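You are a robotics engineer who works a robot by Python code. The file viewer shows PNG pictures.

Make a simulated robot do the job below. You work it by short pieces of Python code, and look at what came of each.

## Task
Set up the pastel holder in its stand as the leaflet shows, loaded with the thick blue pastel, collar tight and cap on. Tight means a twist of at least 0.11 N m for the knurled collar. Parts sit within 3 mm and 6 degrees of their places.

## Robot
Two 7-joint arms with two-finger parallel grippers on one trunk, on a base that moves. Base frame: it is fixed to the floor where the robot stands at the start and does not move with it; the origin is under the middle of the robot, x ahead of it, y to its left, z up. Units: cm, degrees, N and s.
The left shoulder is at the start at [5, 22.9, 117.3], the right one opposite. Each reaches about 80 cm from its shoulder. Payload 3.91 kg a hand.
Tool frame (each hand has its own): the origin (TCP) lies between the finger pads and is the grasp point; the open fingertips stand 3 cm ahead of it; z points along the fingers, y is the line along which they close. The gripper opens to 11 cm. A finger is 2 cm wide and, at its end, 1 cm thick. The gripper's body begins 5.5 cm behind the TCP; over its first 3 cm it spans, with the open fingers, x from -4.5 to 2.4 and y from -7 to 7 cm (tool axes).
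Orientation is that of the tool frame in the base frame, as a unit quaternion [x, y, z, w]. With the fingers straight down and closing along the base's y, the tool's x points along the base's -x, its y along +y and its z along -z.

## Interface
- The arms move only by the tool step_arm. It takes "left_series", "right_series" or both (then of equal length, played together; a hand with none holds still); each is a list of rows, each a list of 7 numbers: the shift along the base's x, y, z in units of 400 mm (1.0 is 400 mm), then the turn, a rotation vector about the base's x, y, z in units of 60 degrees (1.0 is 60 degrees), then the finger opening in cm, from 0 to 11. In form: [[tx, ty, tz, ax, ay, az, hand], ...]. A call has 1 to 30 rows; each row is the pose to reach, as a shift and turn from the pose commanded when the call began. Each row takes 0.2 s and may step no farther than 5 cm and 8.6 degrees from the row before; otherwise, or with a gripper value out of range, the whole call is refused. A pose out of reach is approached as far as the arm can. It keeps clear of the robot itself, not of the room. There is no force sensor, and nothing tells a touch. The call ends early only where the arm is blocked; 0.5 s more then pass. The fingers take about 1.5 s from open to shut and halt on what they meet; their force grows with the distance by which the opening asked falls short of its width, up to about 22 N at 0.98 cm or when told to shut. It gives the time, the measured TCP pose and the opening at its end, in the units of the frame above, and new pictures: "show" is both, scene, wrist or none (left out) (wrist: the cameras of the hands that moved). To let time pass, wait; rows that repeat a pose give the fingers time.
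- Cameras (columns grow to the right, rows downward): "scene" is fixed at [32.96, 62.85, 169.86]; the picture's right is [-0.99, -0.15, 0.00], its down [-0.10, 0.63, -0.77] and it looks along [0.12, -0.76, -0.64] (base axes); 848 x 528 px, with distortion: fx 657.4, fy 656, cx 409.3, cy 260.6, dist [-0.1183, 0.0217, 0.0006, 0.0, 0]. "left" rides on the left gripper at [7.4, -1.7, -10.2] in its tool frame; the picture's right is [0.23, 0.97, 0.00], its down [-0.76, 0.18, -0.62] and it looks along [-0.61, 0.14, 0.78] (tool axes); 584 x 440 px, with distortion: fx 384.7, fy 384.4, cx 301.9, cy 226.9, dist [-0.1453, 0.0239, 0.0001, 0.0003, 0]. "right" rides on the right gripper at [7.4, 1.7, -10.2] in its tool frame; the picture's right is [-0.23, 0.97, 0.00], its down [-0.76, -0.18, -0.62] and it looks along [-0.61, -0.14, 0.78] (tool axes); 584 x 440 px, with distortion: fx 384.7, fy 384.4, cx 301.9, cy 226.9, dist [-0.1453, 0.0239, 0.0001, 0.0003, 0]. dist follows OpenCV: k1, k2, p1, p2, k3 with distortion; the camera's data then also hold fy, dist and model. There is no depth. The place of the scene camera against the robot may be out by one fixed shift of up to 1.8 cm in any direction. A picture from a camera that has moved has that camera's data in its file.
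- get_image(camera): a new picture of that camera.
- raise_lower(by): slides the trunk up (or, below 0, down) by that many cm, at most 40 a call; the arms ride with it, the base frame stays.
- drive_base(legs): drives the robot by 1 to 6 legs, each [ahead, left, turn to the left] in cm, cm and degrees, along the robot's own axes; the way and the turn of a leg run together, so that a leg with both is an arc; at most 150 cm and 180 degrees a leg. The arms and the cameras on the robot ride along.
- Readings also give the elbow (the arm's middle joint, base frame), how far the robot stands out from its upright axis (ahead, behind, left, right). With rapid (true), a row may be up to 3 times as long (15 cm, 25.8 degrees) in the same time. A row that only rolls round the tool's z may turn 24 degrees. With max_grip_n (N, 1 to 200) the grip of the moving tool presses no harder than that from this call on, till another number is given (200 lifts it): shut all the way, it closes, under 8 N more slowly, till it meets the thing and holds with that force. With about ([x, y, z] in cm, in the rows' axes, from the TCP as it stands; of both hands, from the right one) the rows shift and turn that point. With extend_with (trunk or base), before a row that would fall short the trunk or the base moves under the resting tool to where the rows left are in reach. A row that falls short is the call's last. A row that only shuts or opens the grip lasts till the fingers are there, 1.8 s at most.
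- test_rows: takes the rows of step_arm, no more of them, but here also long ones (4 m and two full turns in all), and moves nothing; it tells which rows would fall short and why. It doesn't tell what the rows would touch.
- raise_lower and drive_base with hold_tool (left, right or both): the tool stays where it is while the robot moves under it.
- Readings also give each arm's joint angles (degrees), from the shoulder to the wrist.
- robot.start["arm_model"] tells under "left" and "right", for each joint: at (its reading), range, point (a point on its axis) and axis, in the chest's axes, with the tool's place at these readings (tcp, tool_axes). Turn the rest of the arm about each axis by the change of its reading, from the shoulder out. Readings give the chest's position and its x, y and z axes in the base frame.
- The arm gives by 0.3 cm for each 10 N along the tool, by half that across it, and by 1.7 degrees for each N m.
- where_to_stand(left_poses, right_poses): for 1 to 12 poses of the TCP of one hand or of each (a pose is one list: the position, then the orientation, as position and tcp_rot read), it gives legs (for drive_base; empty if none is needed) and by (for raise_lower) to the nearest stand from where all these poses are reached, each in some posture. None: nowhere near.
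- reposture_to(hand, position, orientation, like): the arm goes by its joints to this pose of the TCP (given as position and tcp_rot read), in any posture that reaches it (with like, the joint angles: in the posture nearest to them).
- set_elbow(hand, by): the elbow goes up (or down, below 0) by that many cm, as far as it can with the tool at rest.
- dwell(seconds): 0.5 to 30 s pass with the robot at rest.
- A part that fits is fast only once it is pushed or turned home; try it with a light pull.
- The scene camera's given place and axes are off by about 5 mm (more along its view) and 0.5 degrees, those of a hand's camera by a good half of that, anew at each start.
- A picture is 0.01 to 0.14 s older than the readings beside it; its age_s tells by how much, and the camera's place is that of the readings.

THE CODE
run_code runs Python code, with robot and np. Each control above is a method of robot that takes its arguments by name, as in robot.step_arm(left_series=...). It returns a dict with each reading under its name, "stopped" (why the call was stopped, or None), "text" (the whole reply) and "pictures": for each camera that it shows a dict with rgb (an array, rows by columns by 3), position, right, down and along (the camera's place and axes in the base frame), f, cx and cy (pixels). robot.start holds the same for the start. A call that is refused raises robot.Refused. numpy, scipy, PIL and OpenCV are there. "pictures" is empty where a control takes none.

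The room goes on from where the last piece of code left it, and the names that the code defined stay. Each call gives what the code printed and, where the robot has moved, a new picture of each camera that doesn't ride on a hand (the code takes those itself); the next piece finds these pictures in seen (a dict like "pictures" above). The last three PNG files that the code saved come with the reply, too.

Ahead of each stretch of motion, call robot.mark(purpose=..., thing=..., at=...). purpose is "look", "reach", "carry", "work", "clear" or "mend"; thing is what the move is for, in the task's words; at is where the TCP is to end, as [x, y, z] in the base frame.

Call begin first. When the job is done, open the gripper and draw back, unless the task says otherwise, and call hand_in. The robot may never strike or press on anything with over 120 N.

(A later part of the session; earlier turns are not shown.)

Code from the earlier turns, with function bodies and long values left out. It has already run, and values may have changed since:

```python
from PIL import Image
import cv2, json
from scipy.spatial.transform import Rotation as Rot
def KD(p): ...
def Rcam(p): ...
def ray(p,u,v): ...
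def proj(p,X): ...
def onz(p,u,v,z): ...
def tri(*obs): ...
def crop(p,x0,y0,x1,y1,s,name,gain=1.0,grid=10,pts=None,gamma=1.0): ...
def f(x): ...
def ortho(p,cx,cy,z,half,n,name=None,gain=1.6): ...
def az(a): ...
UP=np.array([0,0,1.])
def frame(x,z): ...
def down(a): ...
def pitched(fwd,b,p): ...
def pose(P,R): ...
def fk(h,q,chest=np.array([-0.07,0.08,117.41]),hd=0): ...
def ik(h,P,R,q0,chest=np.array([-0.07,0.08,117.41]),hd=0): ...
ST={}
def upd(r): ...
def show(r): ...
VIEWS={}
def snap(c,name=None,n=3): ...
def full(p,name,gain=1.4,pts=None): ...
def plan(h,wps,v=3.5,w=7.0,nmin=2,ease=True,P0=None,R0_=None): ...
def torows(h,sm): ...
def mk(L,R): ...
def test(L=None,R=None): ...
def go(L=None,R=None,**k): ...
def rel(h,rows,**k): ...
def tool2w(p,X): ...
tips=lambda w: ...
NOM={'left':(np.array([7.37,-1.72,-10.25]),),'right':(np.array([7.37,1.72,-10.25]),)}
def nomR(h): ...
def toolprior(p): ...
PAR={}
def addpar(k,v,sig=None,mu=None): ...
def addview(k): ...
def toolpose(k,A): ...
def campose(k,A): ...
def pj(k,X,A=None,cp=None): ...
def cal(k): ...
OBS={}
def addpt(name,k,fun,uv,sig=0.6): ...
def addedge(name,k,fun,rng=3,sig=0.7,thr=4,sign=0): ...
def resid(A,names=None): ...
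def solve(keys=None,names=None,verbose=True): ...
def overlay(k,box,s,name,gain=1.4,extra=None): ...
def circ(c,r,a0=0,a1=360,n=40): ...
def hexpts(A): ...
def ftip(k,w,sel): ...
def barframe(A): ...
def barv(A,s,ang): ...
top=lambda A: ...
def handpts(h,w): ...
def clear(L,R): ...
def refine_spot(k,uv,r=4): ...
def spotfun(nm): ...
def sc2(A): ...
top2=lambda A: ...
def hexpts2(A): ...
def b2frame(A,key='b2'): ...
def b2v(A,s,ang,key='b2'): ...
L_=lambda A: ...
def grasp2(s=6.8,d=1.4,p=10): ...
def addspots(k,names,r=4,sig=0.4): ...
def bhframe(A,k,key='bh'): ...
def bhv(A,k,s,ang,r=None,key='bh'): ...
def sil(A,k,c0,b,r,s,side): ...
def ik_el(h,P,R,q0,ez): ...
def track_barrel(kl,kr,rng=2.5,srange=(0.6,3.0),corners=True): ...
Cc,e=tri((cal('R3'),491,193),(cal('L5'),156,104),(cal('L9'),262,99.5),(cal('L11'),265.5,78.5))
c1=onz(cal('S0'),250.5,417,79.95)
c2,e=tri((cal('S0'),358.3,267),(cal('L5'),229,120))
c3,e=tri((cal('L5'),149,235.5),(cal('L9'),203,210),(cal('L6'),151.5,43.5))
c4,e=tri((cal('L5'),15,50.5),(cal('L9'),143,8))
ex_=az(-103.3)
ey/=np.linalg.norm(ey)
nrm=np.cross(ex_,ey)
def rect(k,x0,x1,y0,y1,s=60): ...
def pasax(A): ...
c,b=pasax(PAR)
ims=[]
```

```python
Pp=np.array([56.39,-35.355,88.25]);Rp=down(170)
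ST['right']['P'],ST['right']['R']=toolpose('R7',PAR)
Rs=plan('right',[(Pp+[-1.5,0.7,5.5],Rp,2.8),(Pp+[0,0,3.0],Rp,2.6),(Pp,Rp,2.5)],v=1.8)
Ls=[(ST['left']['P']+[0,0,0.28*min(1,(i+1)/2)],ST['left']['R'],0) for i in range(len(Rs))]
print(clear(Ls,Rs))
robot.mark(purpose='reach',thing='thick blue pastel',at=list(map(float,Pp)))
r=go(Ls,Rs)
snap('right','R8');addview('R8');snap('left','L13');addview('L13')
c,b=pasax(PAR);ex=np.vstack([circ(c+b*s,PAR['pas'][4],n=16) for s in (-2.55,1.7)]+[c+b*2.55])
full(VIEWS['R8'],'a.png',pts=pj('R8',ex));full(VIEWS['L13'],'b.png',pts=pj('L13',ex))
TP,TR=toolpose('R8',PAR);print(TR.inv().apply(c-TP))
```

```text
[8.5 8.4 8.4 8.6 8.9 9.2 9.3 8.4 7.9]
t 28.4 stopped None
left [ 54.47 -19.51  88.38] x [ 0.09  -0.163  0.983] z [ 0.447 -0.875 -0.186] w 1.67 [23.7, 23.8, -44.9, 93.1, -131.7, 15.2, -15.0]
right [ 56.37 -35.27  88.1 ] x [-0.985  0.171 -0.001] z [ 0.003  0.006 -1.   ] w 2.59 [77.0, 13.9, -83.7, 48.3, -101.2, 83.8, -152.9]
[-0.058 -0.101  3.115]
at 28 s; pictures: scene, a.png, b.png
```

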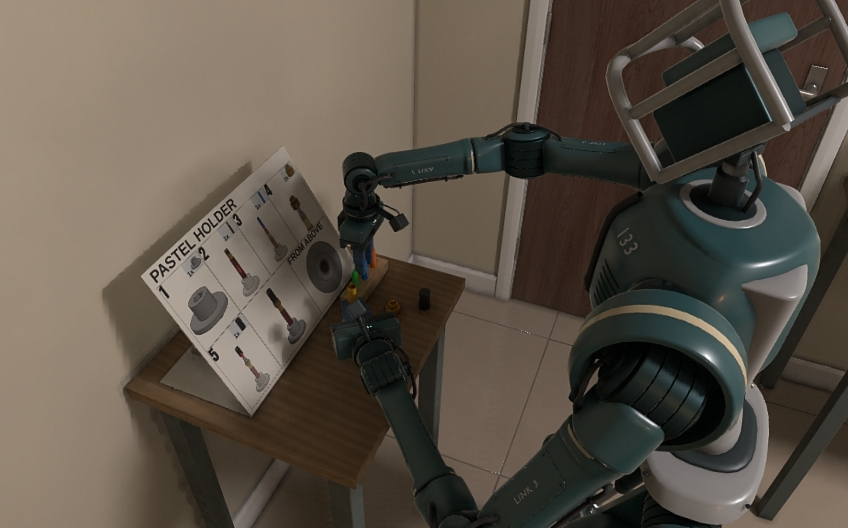

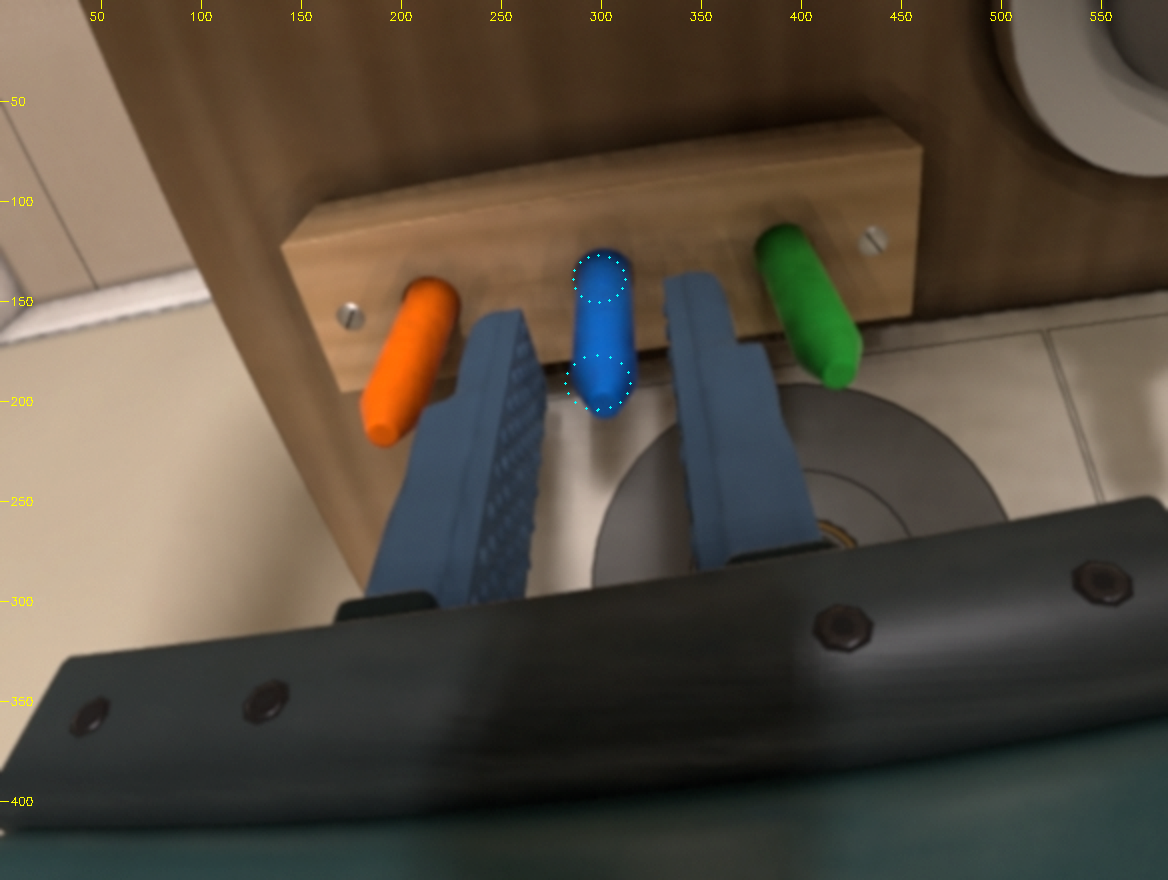

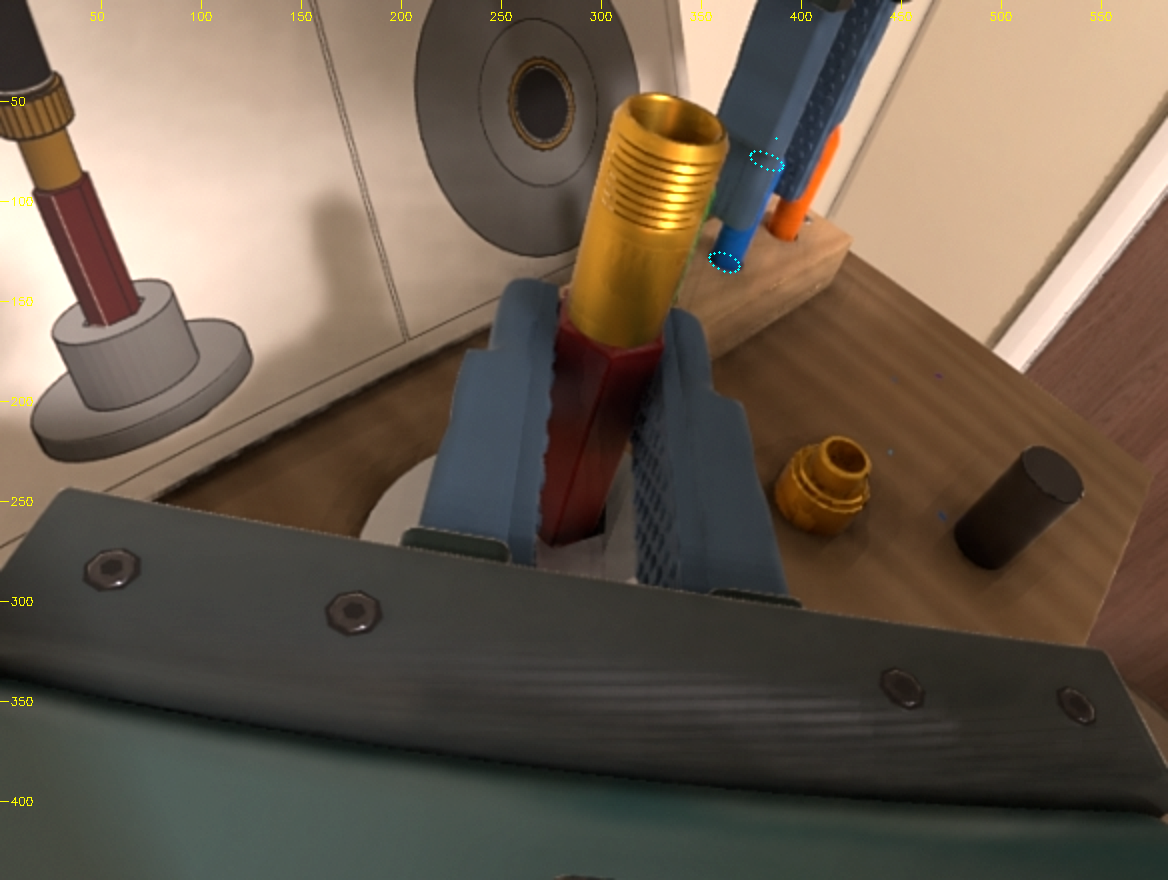

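```python
r=rel('right',[[0,0,0,0,0,0,0]],max_grip_n=8)
snap('right','R9');addview('R9')
crop(VIEWS['R9'],230,100,380,260,6,'a.png',1.6)
addspots('L13',['grey','purple2','bg','bl']);solve(['v_L13'],[n for n in OBS if n.endswith('L13')],verbose=False)
o,b,_,_=bhframe(PAR,'L13');mouth=o+b*PAR['brass'][1];print('mouth',mouth,b)
ST['right']['P'],ST['right']['R']=toolpose('R9',PAR);TP=ST['right']['P']
Ph=np.array([mouth[0],mouth[1],102.0])
Rs=plan('right',[(TP+[0,0,3],Rp,0),(TP+[0,0.3,8],Rp,0),(np.array([55.8,-29,102.0]),down(175),0),(Ph+[0,-2,0.4],down(180),0),(Ph,down(180),0)],v=2.2)
print(np.array([s[0] for s in Rs]).round(1));print(clear([(ST['left']['P'],ST['left']['R'],1.7)],Rs));test(R=Rs)
```

```text
t 29.7 stopped None
left [ 54.47 -19.51  88.38] x [ 0.091 -0.161  0.983] z [ 0.445 -0.876 -0.185] w 1.67 [23.7, 23.8, -44.9, 93.1, -131.7, 15.2, -15.0]
right [ 56.48 -35.43  88.35] x [-0.985  0.171 -0.003] z [ 0.005  0.006 -1.   ] w 1.12 [77.0, 14.1, -83.7, 48.8, -101.2, 83.8, -152.6]
grey [-0.2 -0.2]; purple2 [-0.2 -0.3]; bg [-0.2 -0.3]; bl [-0.2 -0.3]; 
mouth [ 55.122 -20.771  93.223] [-0.     0.006  1.   ]
[[ 56.5 -35.4  89.4]
 [ 56.5 -35.4  91.4]
 [ 56.5 -35.3  93.6]
 [ 56.5 -35.2  95.7]
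 [ 56.4 -34.7  97.5]
 [ 56.3 -33.4  99.3]
 [ 56.1 -31.6 100.9]
 [ 55.9 -29.6 101.9]
 [ 55.6 -27.8 102.1]
 [ 55.3 -25.7 102.3]
 [ 55.1 -23.5 102.4]
 [ 55.1 -21.6 102.2]
 [ 55.1 -20.8 102. ]]
[ 8.8 10.3 10.6 11.1 11.5 11.5 11.3 10.9 10.3  9.8  9.5  8.   7.2]
every row is in reach
at 30 s; pictures: scene, a.png
```

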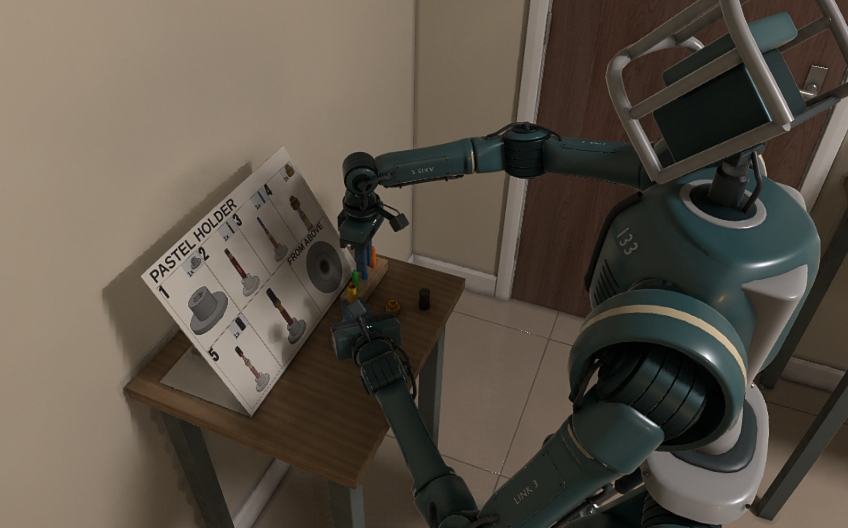

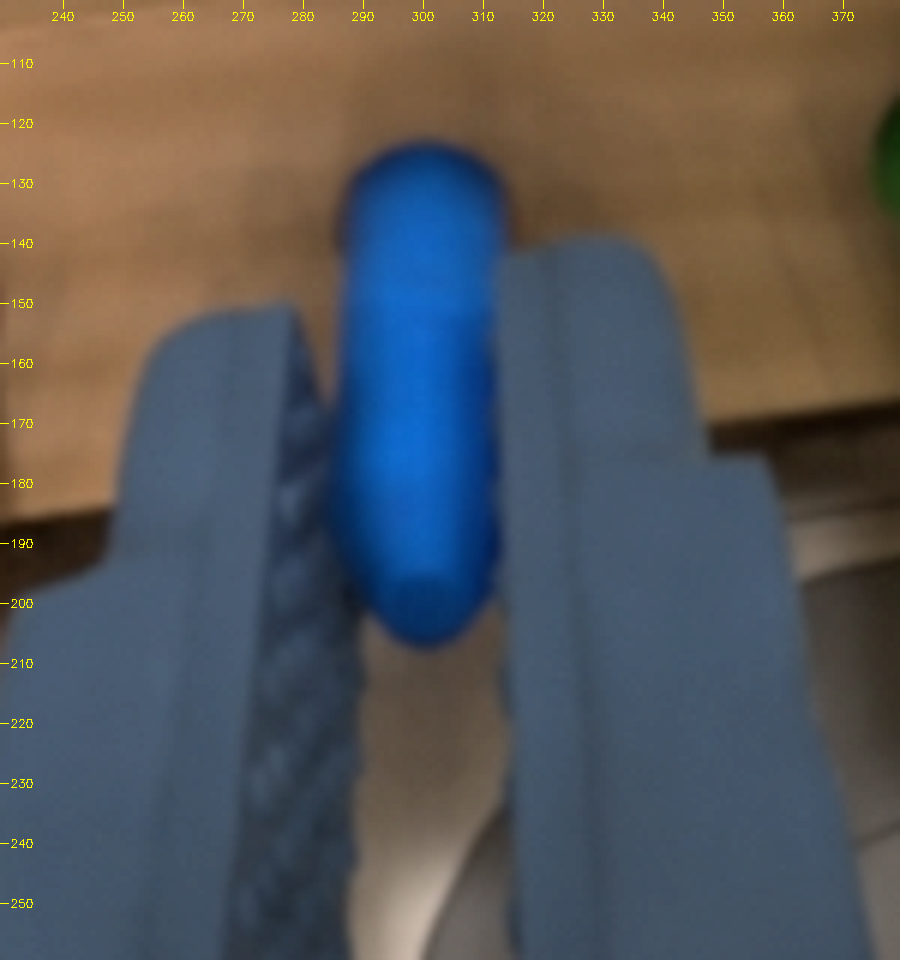

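```python
def toolprior(p):
    h=p['cam'];Rt2=Rot.from_matrix(Rcam(p))*nomR(h).inv()
    Rt=Rot.concatenate([Rt2,p['R']]).mean()
    P2=p['position']-Rt2.apply(NOM[h][0])
    if np.linalg.norm(P2-p['P'])>0.22: print('reading stale by',(P2-p['P']).round(2));return P2,Rt2
    P2=p['position']-Rt.apply(NOM[h][0])
    return (P2+p['P'])/2,Rt
robot.mark(purpose='carry',thing='thick blue pastel',at=[55.1,-20.8,97.0])
r=go(R=Rs)
snap('right','R10');addview('R10');snap('left','L14');addview('L14');snap('scene','S4')
mo=lambda A,k='L13':bhv(A,k,A['brass'][1],np.arange(0,360,15),A['brass'][2])
full(VIEWS['R10'],'a.png',pts=pj('R10',mo(PAR)));full(VIEWS['L14'],'b.png');crop(VIEWS['S4'],310,200,400,320,8,'c.png',2)
```

```text
t 32.7 stopped None
left [ 54.47 -19.52  88.38] x [ 0.091 -0.161  0.983] z [ 0.445 -0.876 -0.185] w 1.67 [23.7, 23.8, -44.9, 93.1, -131.7, 15.2, -15.0]
right [ 55.09 -20.69 101.9 ] x [-1.     0.004 -0.   ] z [-0.    -0.006 -1.   ] w 1.11 [89.2, 3.2, -81.1, 58.5, -95.6, 97.3, -142.0]
at 33 s; pictures: scene, a.png, b.png, c.png
```

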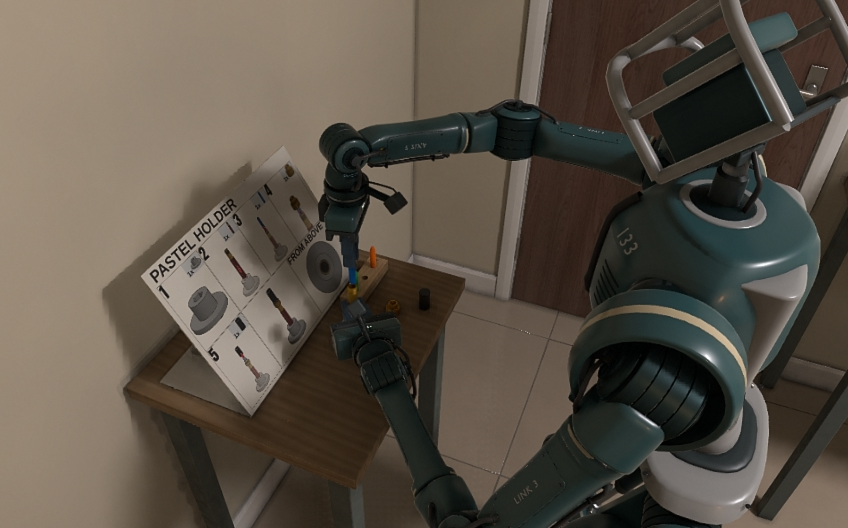

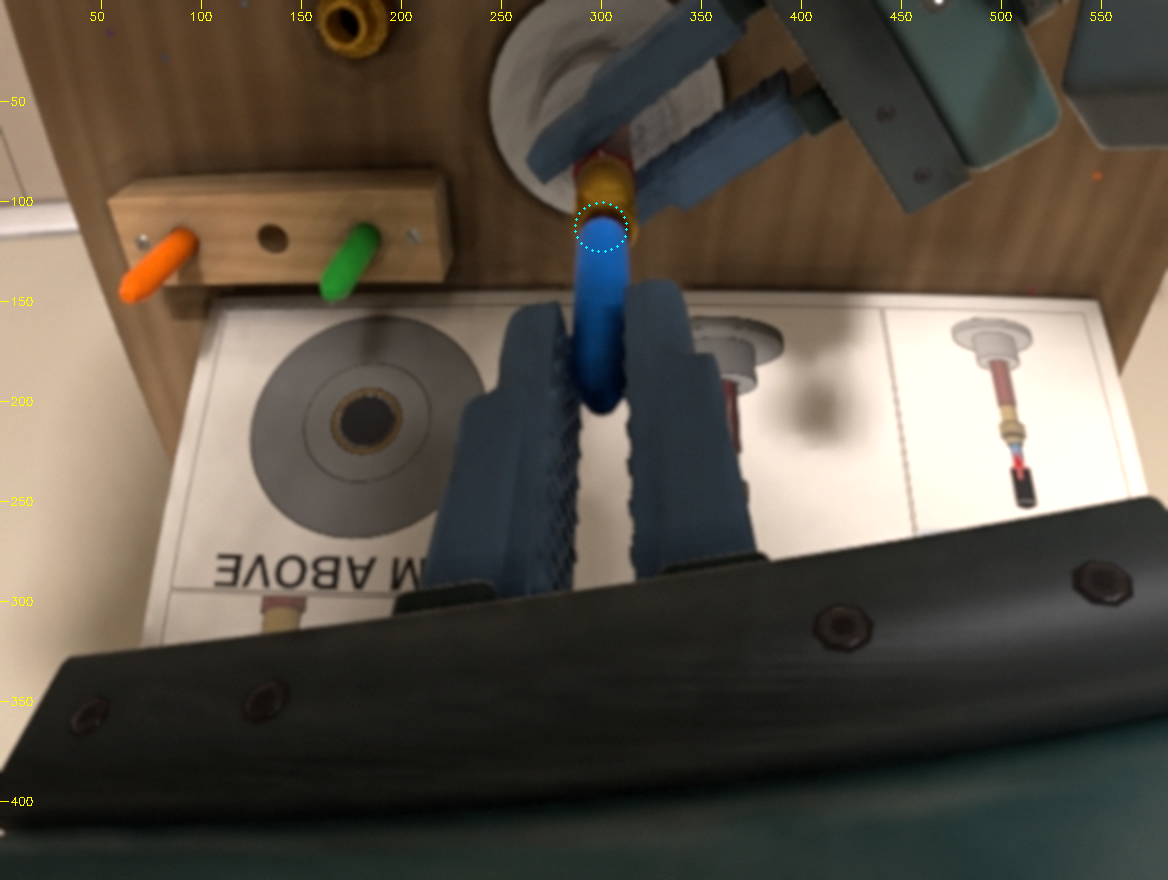

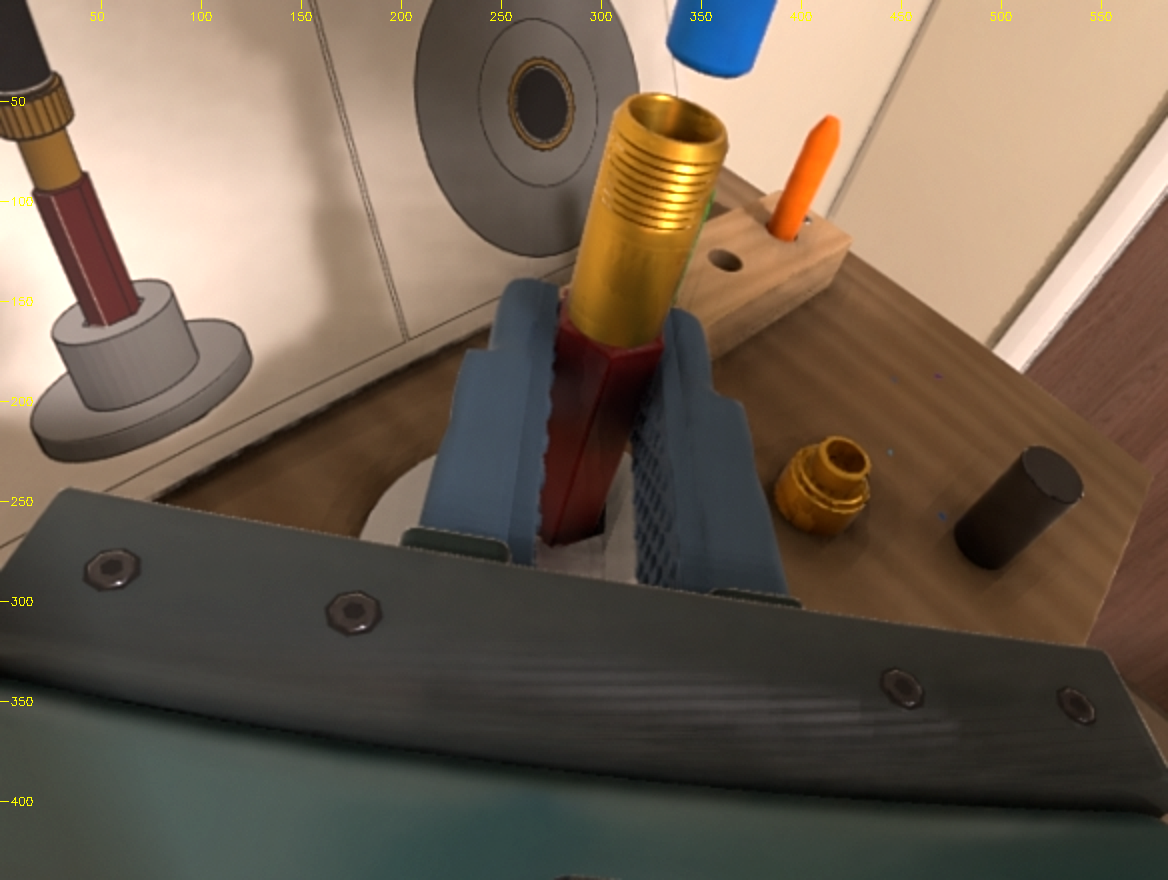

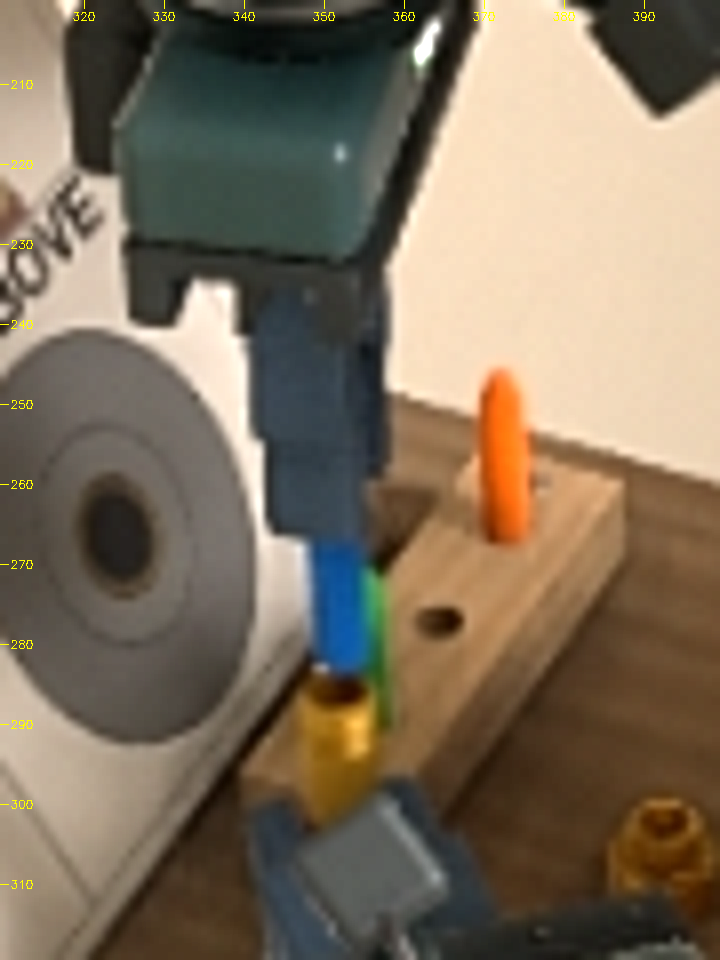

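```python
def heldax(A,k,key):
    """thing held in the right hand: bottom centre in the tool frame + lean"""
    P,R=toolpose(k,A);v=A[key];b=np.array([np.tan(np.radians(v[3])),np.tan(np.radians(v[4])),-1]);return P+R.apply(v[:3]),R.apply(b/np.linalg.norm(b))
def ring(c,b,r,a0=0,a1=360,n=24):
    e1=np.array([1.,0,0]);e1=e1-b*(b@e1);e1/=np.linalg.norm(e1);e2=np.cross(b,e1);a=np.radians(np.linspace(a0,a1,n,endpoint=(a1-a0)<360))
    return c+r*(np.outer(np.cos(a),e1)+np.outer(np.sin(a),e2))
def stat(suffix): print({k:(len(v),round(float(np.sqrt(np.mean(v**2))*OBS[k][4]),2)) for k,v in resid(PAR).items() if k.split('@')[1] in suffix})
addpar('ph',[0,0,7.75,0,0],[.3,.1,1,3,2])
addspots('L14',['grey','purple2','bg','bl']);addspots('R10',['purple2','bg'])
addpt('screw','R10',lambda A:A['screw'][None],(206.5,117.5),0.8)
addedge('fl2','R10',lambda A:circ([*A['stand2'],A['sdim'][2]],A['sdim'][1],-130,-20,25),rng=3)
addpt('tmp','L14',lambda A:heldax(A,'R10','ph')[0][None],(356.5,27.5),3)
new=lambda *v:[n for n in OBS if n.split('@')[1] in v]
solve(['ph','v_R10','v_L14'],new('R10','L14'),verbose=False);OBS.pop('tmp@L14')
pr=lambda A:A['pas'][4]
for it in range(3):
    for sd in (-1,1):
        addedge('ph%d'%sd,'L14',lambda A,sd=sd:sil(A,'L14',*heldax(A,'R10','ph'),pr(A),np.linspace(0.15,0.7,6),sd),rng=4)
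        addedge('ph%d'%sd,'R10',lambda A,sd=sd:sil(A,'R10',*heldax(A,'R10','ph'),pr(A),np.linspace(0.5,2.6,8),sd),rng=3)
        addedge('brs%d'%sd,'R10',lambda A,sd=sd:sil(A,'R10',*bhframe(A,'L14')[:2],A['brass'][0],np.linspace(9.5,11.3,6),sd),rng=3,thr=2)
        addedge('brs%d'%sd,'L14',lambda A,sd=sd:sil(A,'L14',*bhframe(A,'L14')[:2],A['brass'][0],np.linspace(8.7,10.2,10),sd),rng=3)
    addedge('phb','L14',lambda A:ring(*heldax(A,'R10','ph'),pr(A),50,180,12),rng=4)
    addedge('phb','R10',lambda A:ring(*heldax(A,'R10','ph'),pr(A),110,230,12),rng=3)
    addedge('ph-1','S4',lambda A:sil(A,'S4',*heldax(A,'R10','ph'),pr(A),np.linspace(0.5,4,8),-1),rng=1.5)
    addedge('ph1','S4',lambda A:sil(A,'S4',*heldax(A,'R10','ph'),pr(A),np.linspace(0.5,4,8),1),rng=1.5)
    addedge('mouth','L14',lambda A:bhv(A,'L14',A['brass'][1],np.linspace(-80,80,16),A['brass'][2]),rng=2.5)
    addpt('phtip','R10',lambda A:(lambda c,b:(c+b*(A['ph'][2]-0.78))[None])(*heldax(A,'R10','ph')),(300.5,201),1.0)
    solve(['ph','v_R10','v_L14','bh'],new('R10','L14','S4','L9','R4'),verbose=False)
stat(('R10','L14','S4'));print(PAR['ph'],PAR['v_R10'],PAR['v_L14'],PAR['bh'])
c,pb=heldax(PAR,'R10','ph');o,b,_,_=bhframe(PAR,'L14');mouth=o+b*PAR['brass'][1];print('pastel-mouth',c-mouth,pb,b,mouth)
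overlay('R10',(260,60,340,220),7,'a.png',2,extra=mo(PAR,'L14'));overlay('L14',(290,0,400,110),8,'b.png',1.3)
```

```text
grey [ 0.1 -0.4]; purple2 [-0.1 -0.4]; bg [ 0.1 -0.4]; bl [ 0.2 -0.4]; 
purple2 [1.  0.8]; bg [1.  0.9]; 
{'grey@L14': (2, 0.04), 'purple2@L14': (2, 0.13), 'bg@L14': (2, 0.05), 'bl@L14': (2, 0.09), 'purple2@R10': (2, 0.08), 'bg@R10': (2, 0.02), 'screw@R10': (2, 0.37), 'fl2@R10': (24, 0.18), 'ph-1@L14': (4, 0.5), 'ph-1@R10': (8, 0.62), 'brs-1@R10': (6, 0.36), 'brs-1@L14': (10, 0.41), 'ph1@L14': (6, 0.34), 'ph1@R10': (8, 0.59), 'brs1@R10': (6, 0.87), 'brs1@L14': (10, 0.91), 'phb@L14': (12, 0.64), 'phb@R10': (12, 0.12), 'ph-1@S4': (7, 0.11), 'ph1@S4': (8, 0.73), 'mouth@L14': (16, 0.27), 'phtip@R10': (2, 0.87)}
[ 0.044 -0.03   7.648 -0.495  0.031] [-0.085 -0.034 -0.016 -0.033  0.035  0.026] [-0.001  0.022 -0.004  0.027  0.001 -0.025] [-6.621 -0.043  2.726 -0.346  1.143  0.266]
pastel-mouth [-0.173 -0.011  0.972] [0.009 0.007 1.   ] [-0.001  0.01   1.   ] [ 55.12  -20.73   93.256]
at 33 s; pictures: a.png, b.png
```

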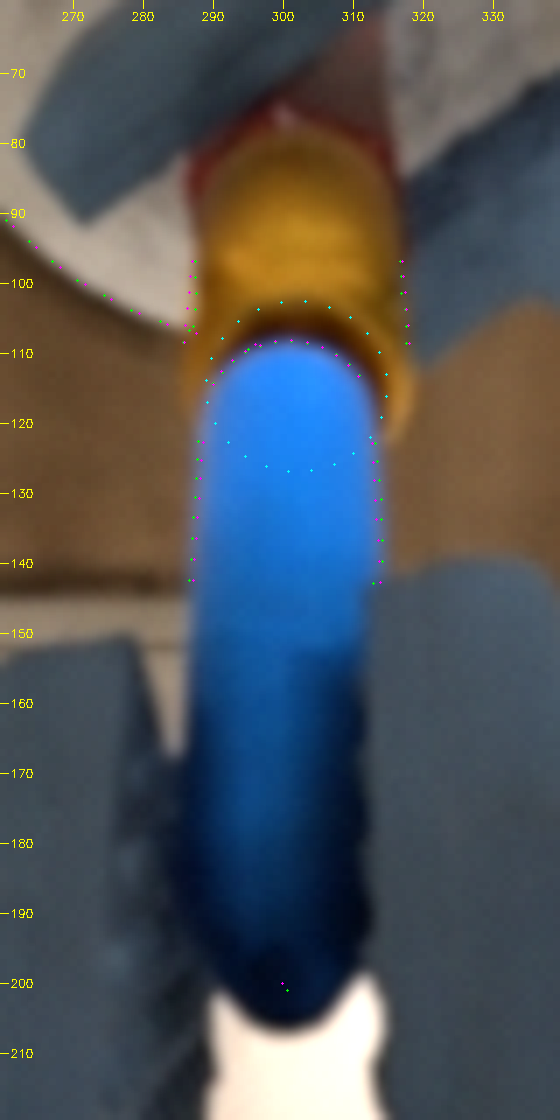

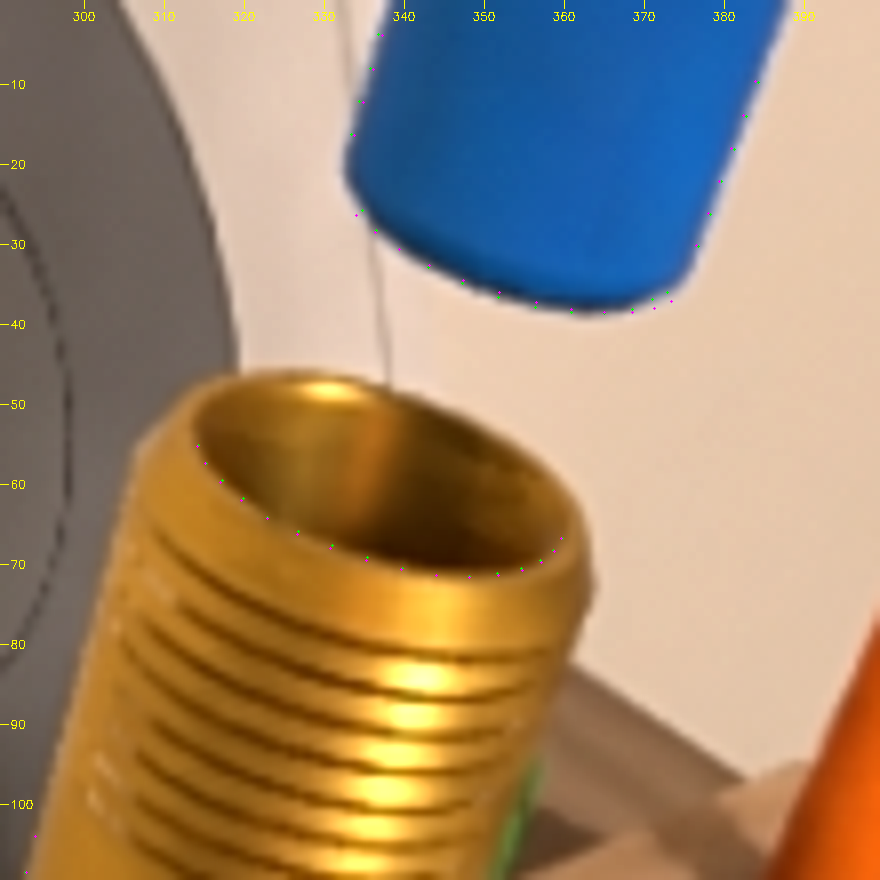

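```python
def align(h,k,c,pb,target,b=UP):
    TP,TR=toolpose(k,PAR);rv=np.cross(pb,b);Q=Rot.from_rotvec(rv)
    return (target-c)+(Q.apply(TP-c)-(TP-c)),np.degrees(rv)
d,rvd=align('right','R10',c,pb,mouth,np.array([0,0.005,1]));print(d,rvd)
r=rel('right',[[d[0],d[1],d[2]+z,*rvd,0] for z in (0.65,0.35,0.25)])
def track_pastel(kr,kl,ks,sr=(0.5,2.6),sl_=(0.15,1.3),bottom=True):
    snap('right',kr);addview(kr);snap('left',kl);addview(kl)
    addspots(kl,['grey','purple2','bg','bl'])
    addedge('fl2',kr,lambda A:circ([*A['stand2'],A['sdim'][2]],A['sdim'][1],-130,-20,25),rng=3)
    addpt('screw',kr,lambda A:A['screw'][None],refine_screw(kr),1.0)
    for it in range(3):
        for sd in (-1,1):
            addedge('ph%d'%sd,kl,lambda A,sd=sd:sil(A,kl,*heldax(A,kr,'ph'),pr(A),np.linspace(*sl_,8),sd),rng=4)
            addedge('brs%d'%sd,kr,lambda A,sd=sd:sil(A,kr,*bhframe(A,kl)[:2],A['brass'][0],np.linspace(9.5,11.3,6),sd),rng=3,thr=2)
        if bottom: addedge('phb',kl,lambda A:ring(*heldax(A,kr,'ph'),pr(A),70,160,10),rng=3)
        solve(['v_'+kr,'v_'+kl],new(kr,kl),verbose=False)
    stat((kr,kl));c,pb=heldax(PAR,kr,'ph');o,b,_,_=bhframe(PAR,kl);mouth=o+b*PAR['brass'][1];print('pastel-mouth',c-mouth,pb,b,mouth,PAR['v_'+kr])
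    overlay(kr,(260,60,340,220),6,'a.png',2,extra=mo(PAR,kl));overlay(kl,(290,0,400,110),8,'b.png',1.3)
    return c,pb,mouth
def refine_screw(k): return refine_spot(k,pj(k,PAR['screw'])[0],6)
c,pb,mouth=track_pastel('R11','L15',None)
```

```text
[ 0.105 -0.002 -0.972] [ 0.102 -0.505  0.003]
t 33.6 stopped None
left [ 54.47 -19.52  88.38] x [ 0.091 -0.161  0.983] z [ 0.445 -0.876 -0.185] w 1.67 [23.7, 23.8, -44.9, 93.1, -131.7, 15.2, -15.0]
right [ 55.01 -20.87 101.16] x [-1.     0.004 -0.01 ] z [ 0.01  -0.004 -1.   ] w 1.11 [88.6, 3.6, -81.4, 59.0, -96.1, 96.3, -142.0]
grey [ 0.1 -0.4]; purple2 [-0.1 -0.4]; bg [ 0.2 -0.3]; bl [ 0.3 -0.3]; 
{'grey@L15': (2, 0.01), 'purple2@L15': (2, 0.13), 'bg@L15': (2, 0.08), 'bl@L15': (2, 0.12), 'fl2@R11': (24, 0.6), 'screw@R11': (2, 0.23), 'ph-1@L15': (6, 0.45), 'brs-1@R11': (6, 0.35), 'ph1@L15': (8, 0.33), 'brs1@R11': (6, 0.8), 'phb@L15': (10, 0.57)}
pastel-mouth [ 0.006 -0.085  0.34 ] [-0.001  0.003  1.   ] [-0.001  0.011  1.   ] [ 55.092 -20.753  93.218] [0.042 0.053 0.038 0.049 0.002 0.002]
at 34 s; pictures: scene, a.png, b.png
```

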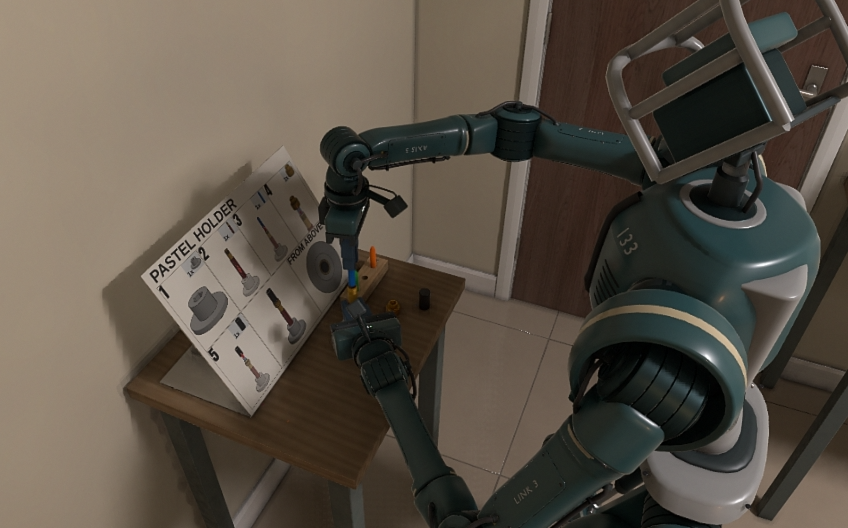

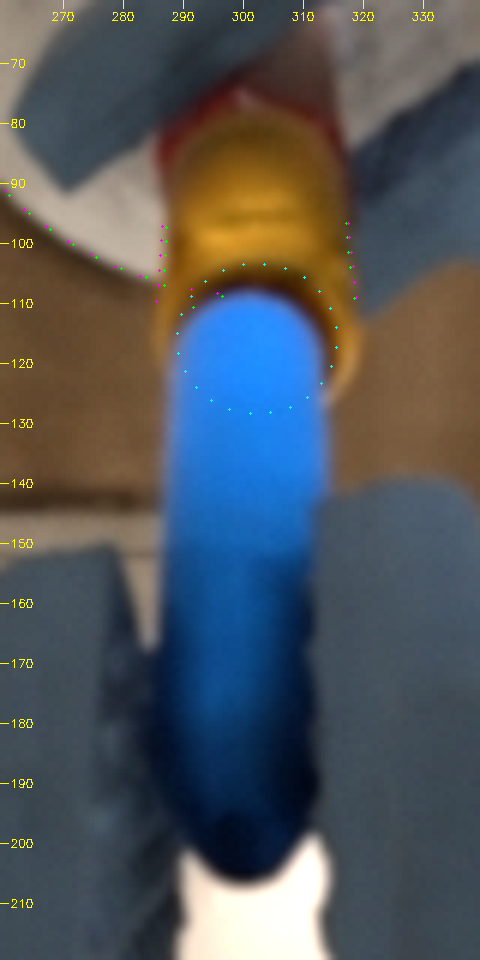

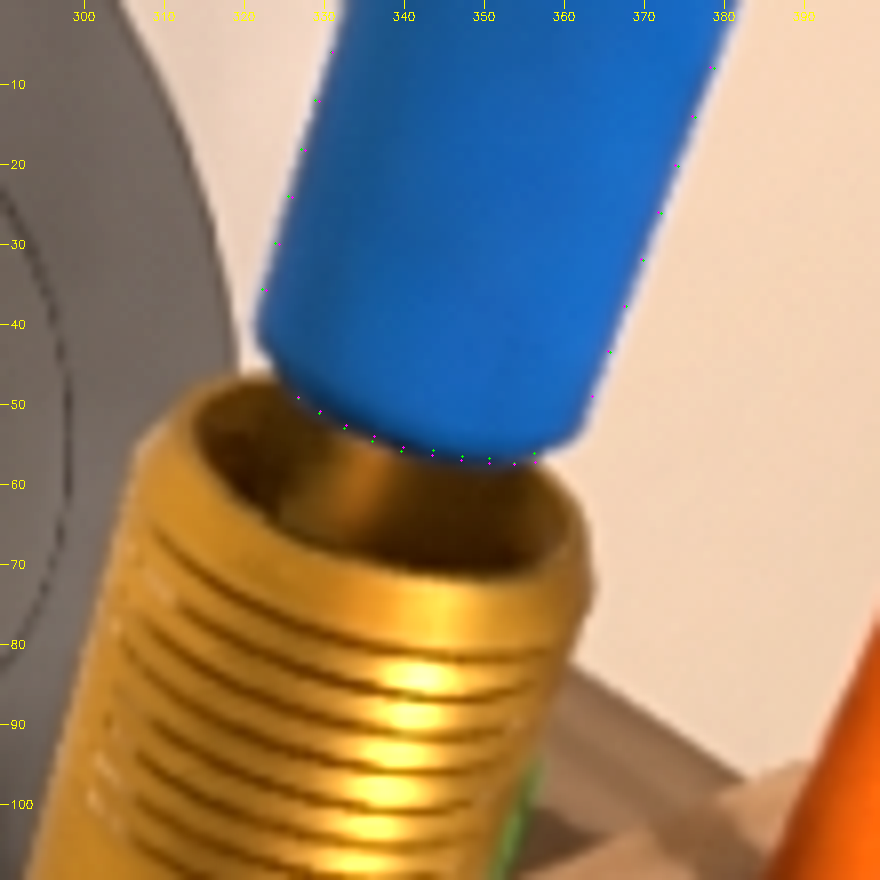

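```python
r=rel('right',[[0,0.08,-z,0,0,0,0] for z in (0.12,0.35,0.6,0.95,1.35)])
c,pb,mouth=track_pastel('R12','L16',None,sl_=(1.4,2.6),bottom=False)
```

```text
t 35.0 stopped None
left [ 54.47 -19.52  88.38] x [ 0.092 -0.16   0.983] z [ 0.447 -0.876 -0.184] w 1.67 [23.7, 23.8, -44.9, 93.1, -131.7, 15.2, -15.0]
right [ 55.19 -20.7   99.7 ] x [-1.     0.004 -0.01 ] z [ 0.01  -0.006 -1.   ] w 1.11 [87.4, 3.5, -82.1, 59.0, -96.8, 95.0, -141.9]
grey [ 0.1 -0.5]; purple2 [ 0.3 -0.4]; bg [ 0.1 -0.4]; bl [ 0.2 -0.6]; 
{'grey@L16': (2, 0.15), 'purple2@L16': (2, 0.08), 'bg@L16': (2, 0.07), 'bl@L16': (2, 0.2), 'fl2@R12': (24, 0.34), 'screw@R12': (2, 0.57), 'ph-1@L16': (7, 0.37), 'brs-1@R12': (5, 0.17), 'brs1@R12': (6, 0.64), 'ph1@L16': (8, 0.31)}
pastel-mouth [-0.006  0.038 -1.087] [0.    0.006 1.   ] [0.    0.011 1.   ] [ 55.149 -20.749  93.233] [-0.096  0.014  0.011 -0.016  0.026  0.002]
at 35 s; pictures: scene, a.png, b.png
```

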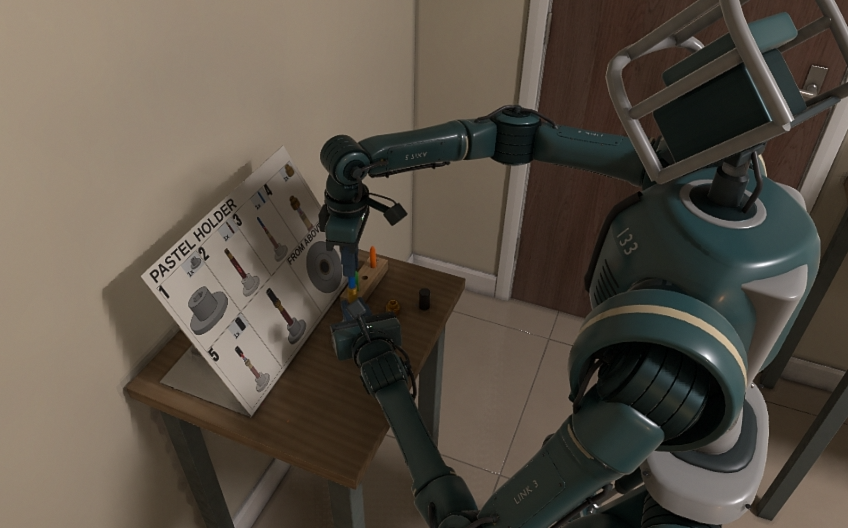

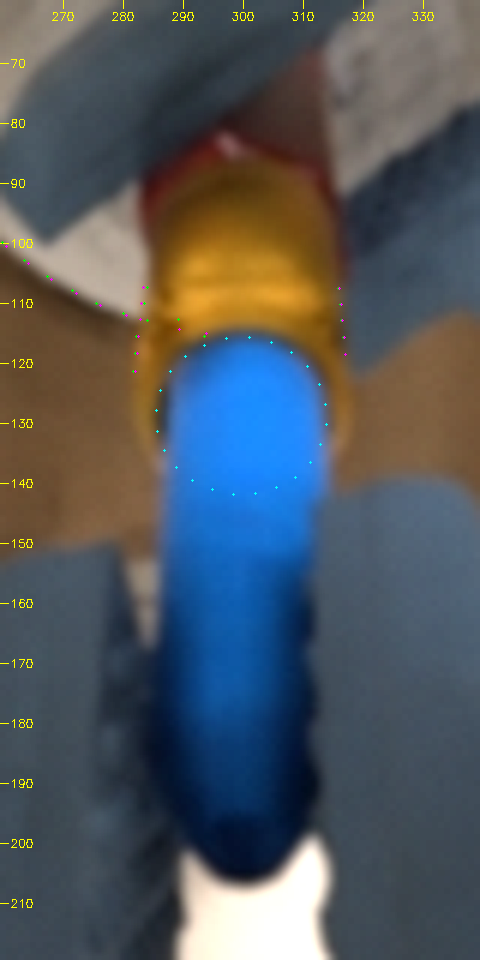

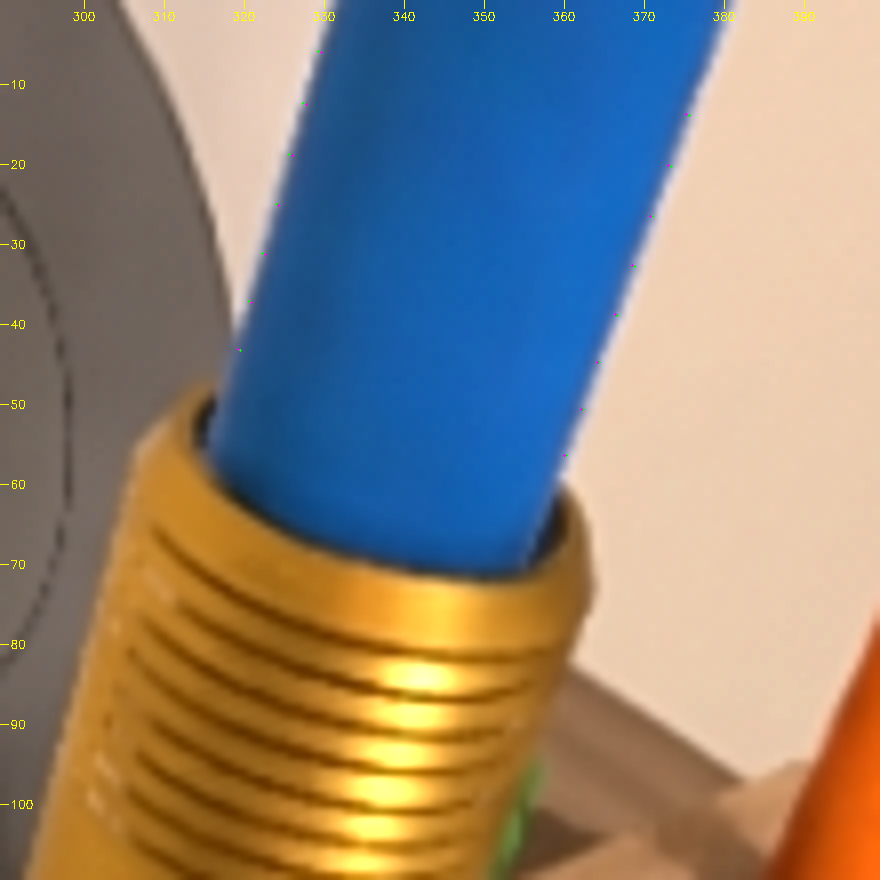

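```python
r=rel('right',[[0,-0.035,-z,0,0,0,0] for z in (0.5,1.1,1.7,2.1,2.4,2.6)])
snap('right','R13');addview('R13');snap('left','L17');addview('L17')
TP,TR=toolpose('R13',PAR);c,pb=heldax(PAR,'R13','ph');print(TP,c-mouth)
a=crop(VIEWS['R12'],260,60,340,220,6,None,2);b_=crop(VIEWS['R13'],260,60,340,220,6,None,2);Image.fromarray(np.hstack([a,b_])).save('a.png');crop(VIEWS['L17'],270,0,430,130,6,'b.png',1.3)
```

```text
t 36.3 stopped None
left [ 54.46 -19.52  88.37] x [ 0.087 -0.159  0.983] z [ 0.445 -0.877 -0.182] w 1.67 [23.7, 23.8, -45.0, 93.0, -131.6, 15.0, -15.0]
right [ 55.1  -20.77  97.42] x [-1.     0.004 -0.01 ] z [ 0.01  -0.004 -1.   ] w 1.11 [85.3, 3.7, -83.2, 59.1, -97.9, 92.8, -142.0]
reading stale by [ 0.12 -0.08  0.2 ]
[ 55.222 -20.846  97.62 ] [ 0.104 -0.157 -3.261]
at 36 s; pictures: scene, a.png, b.png
```

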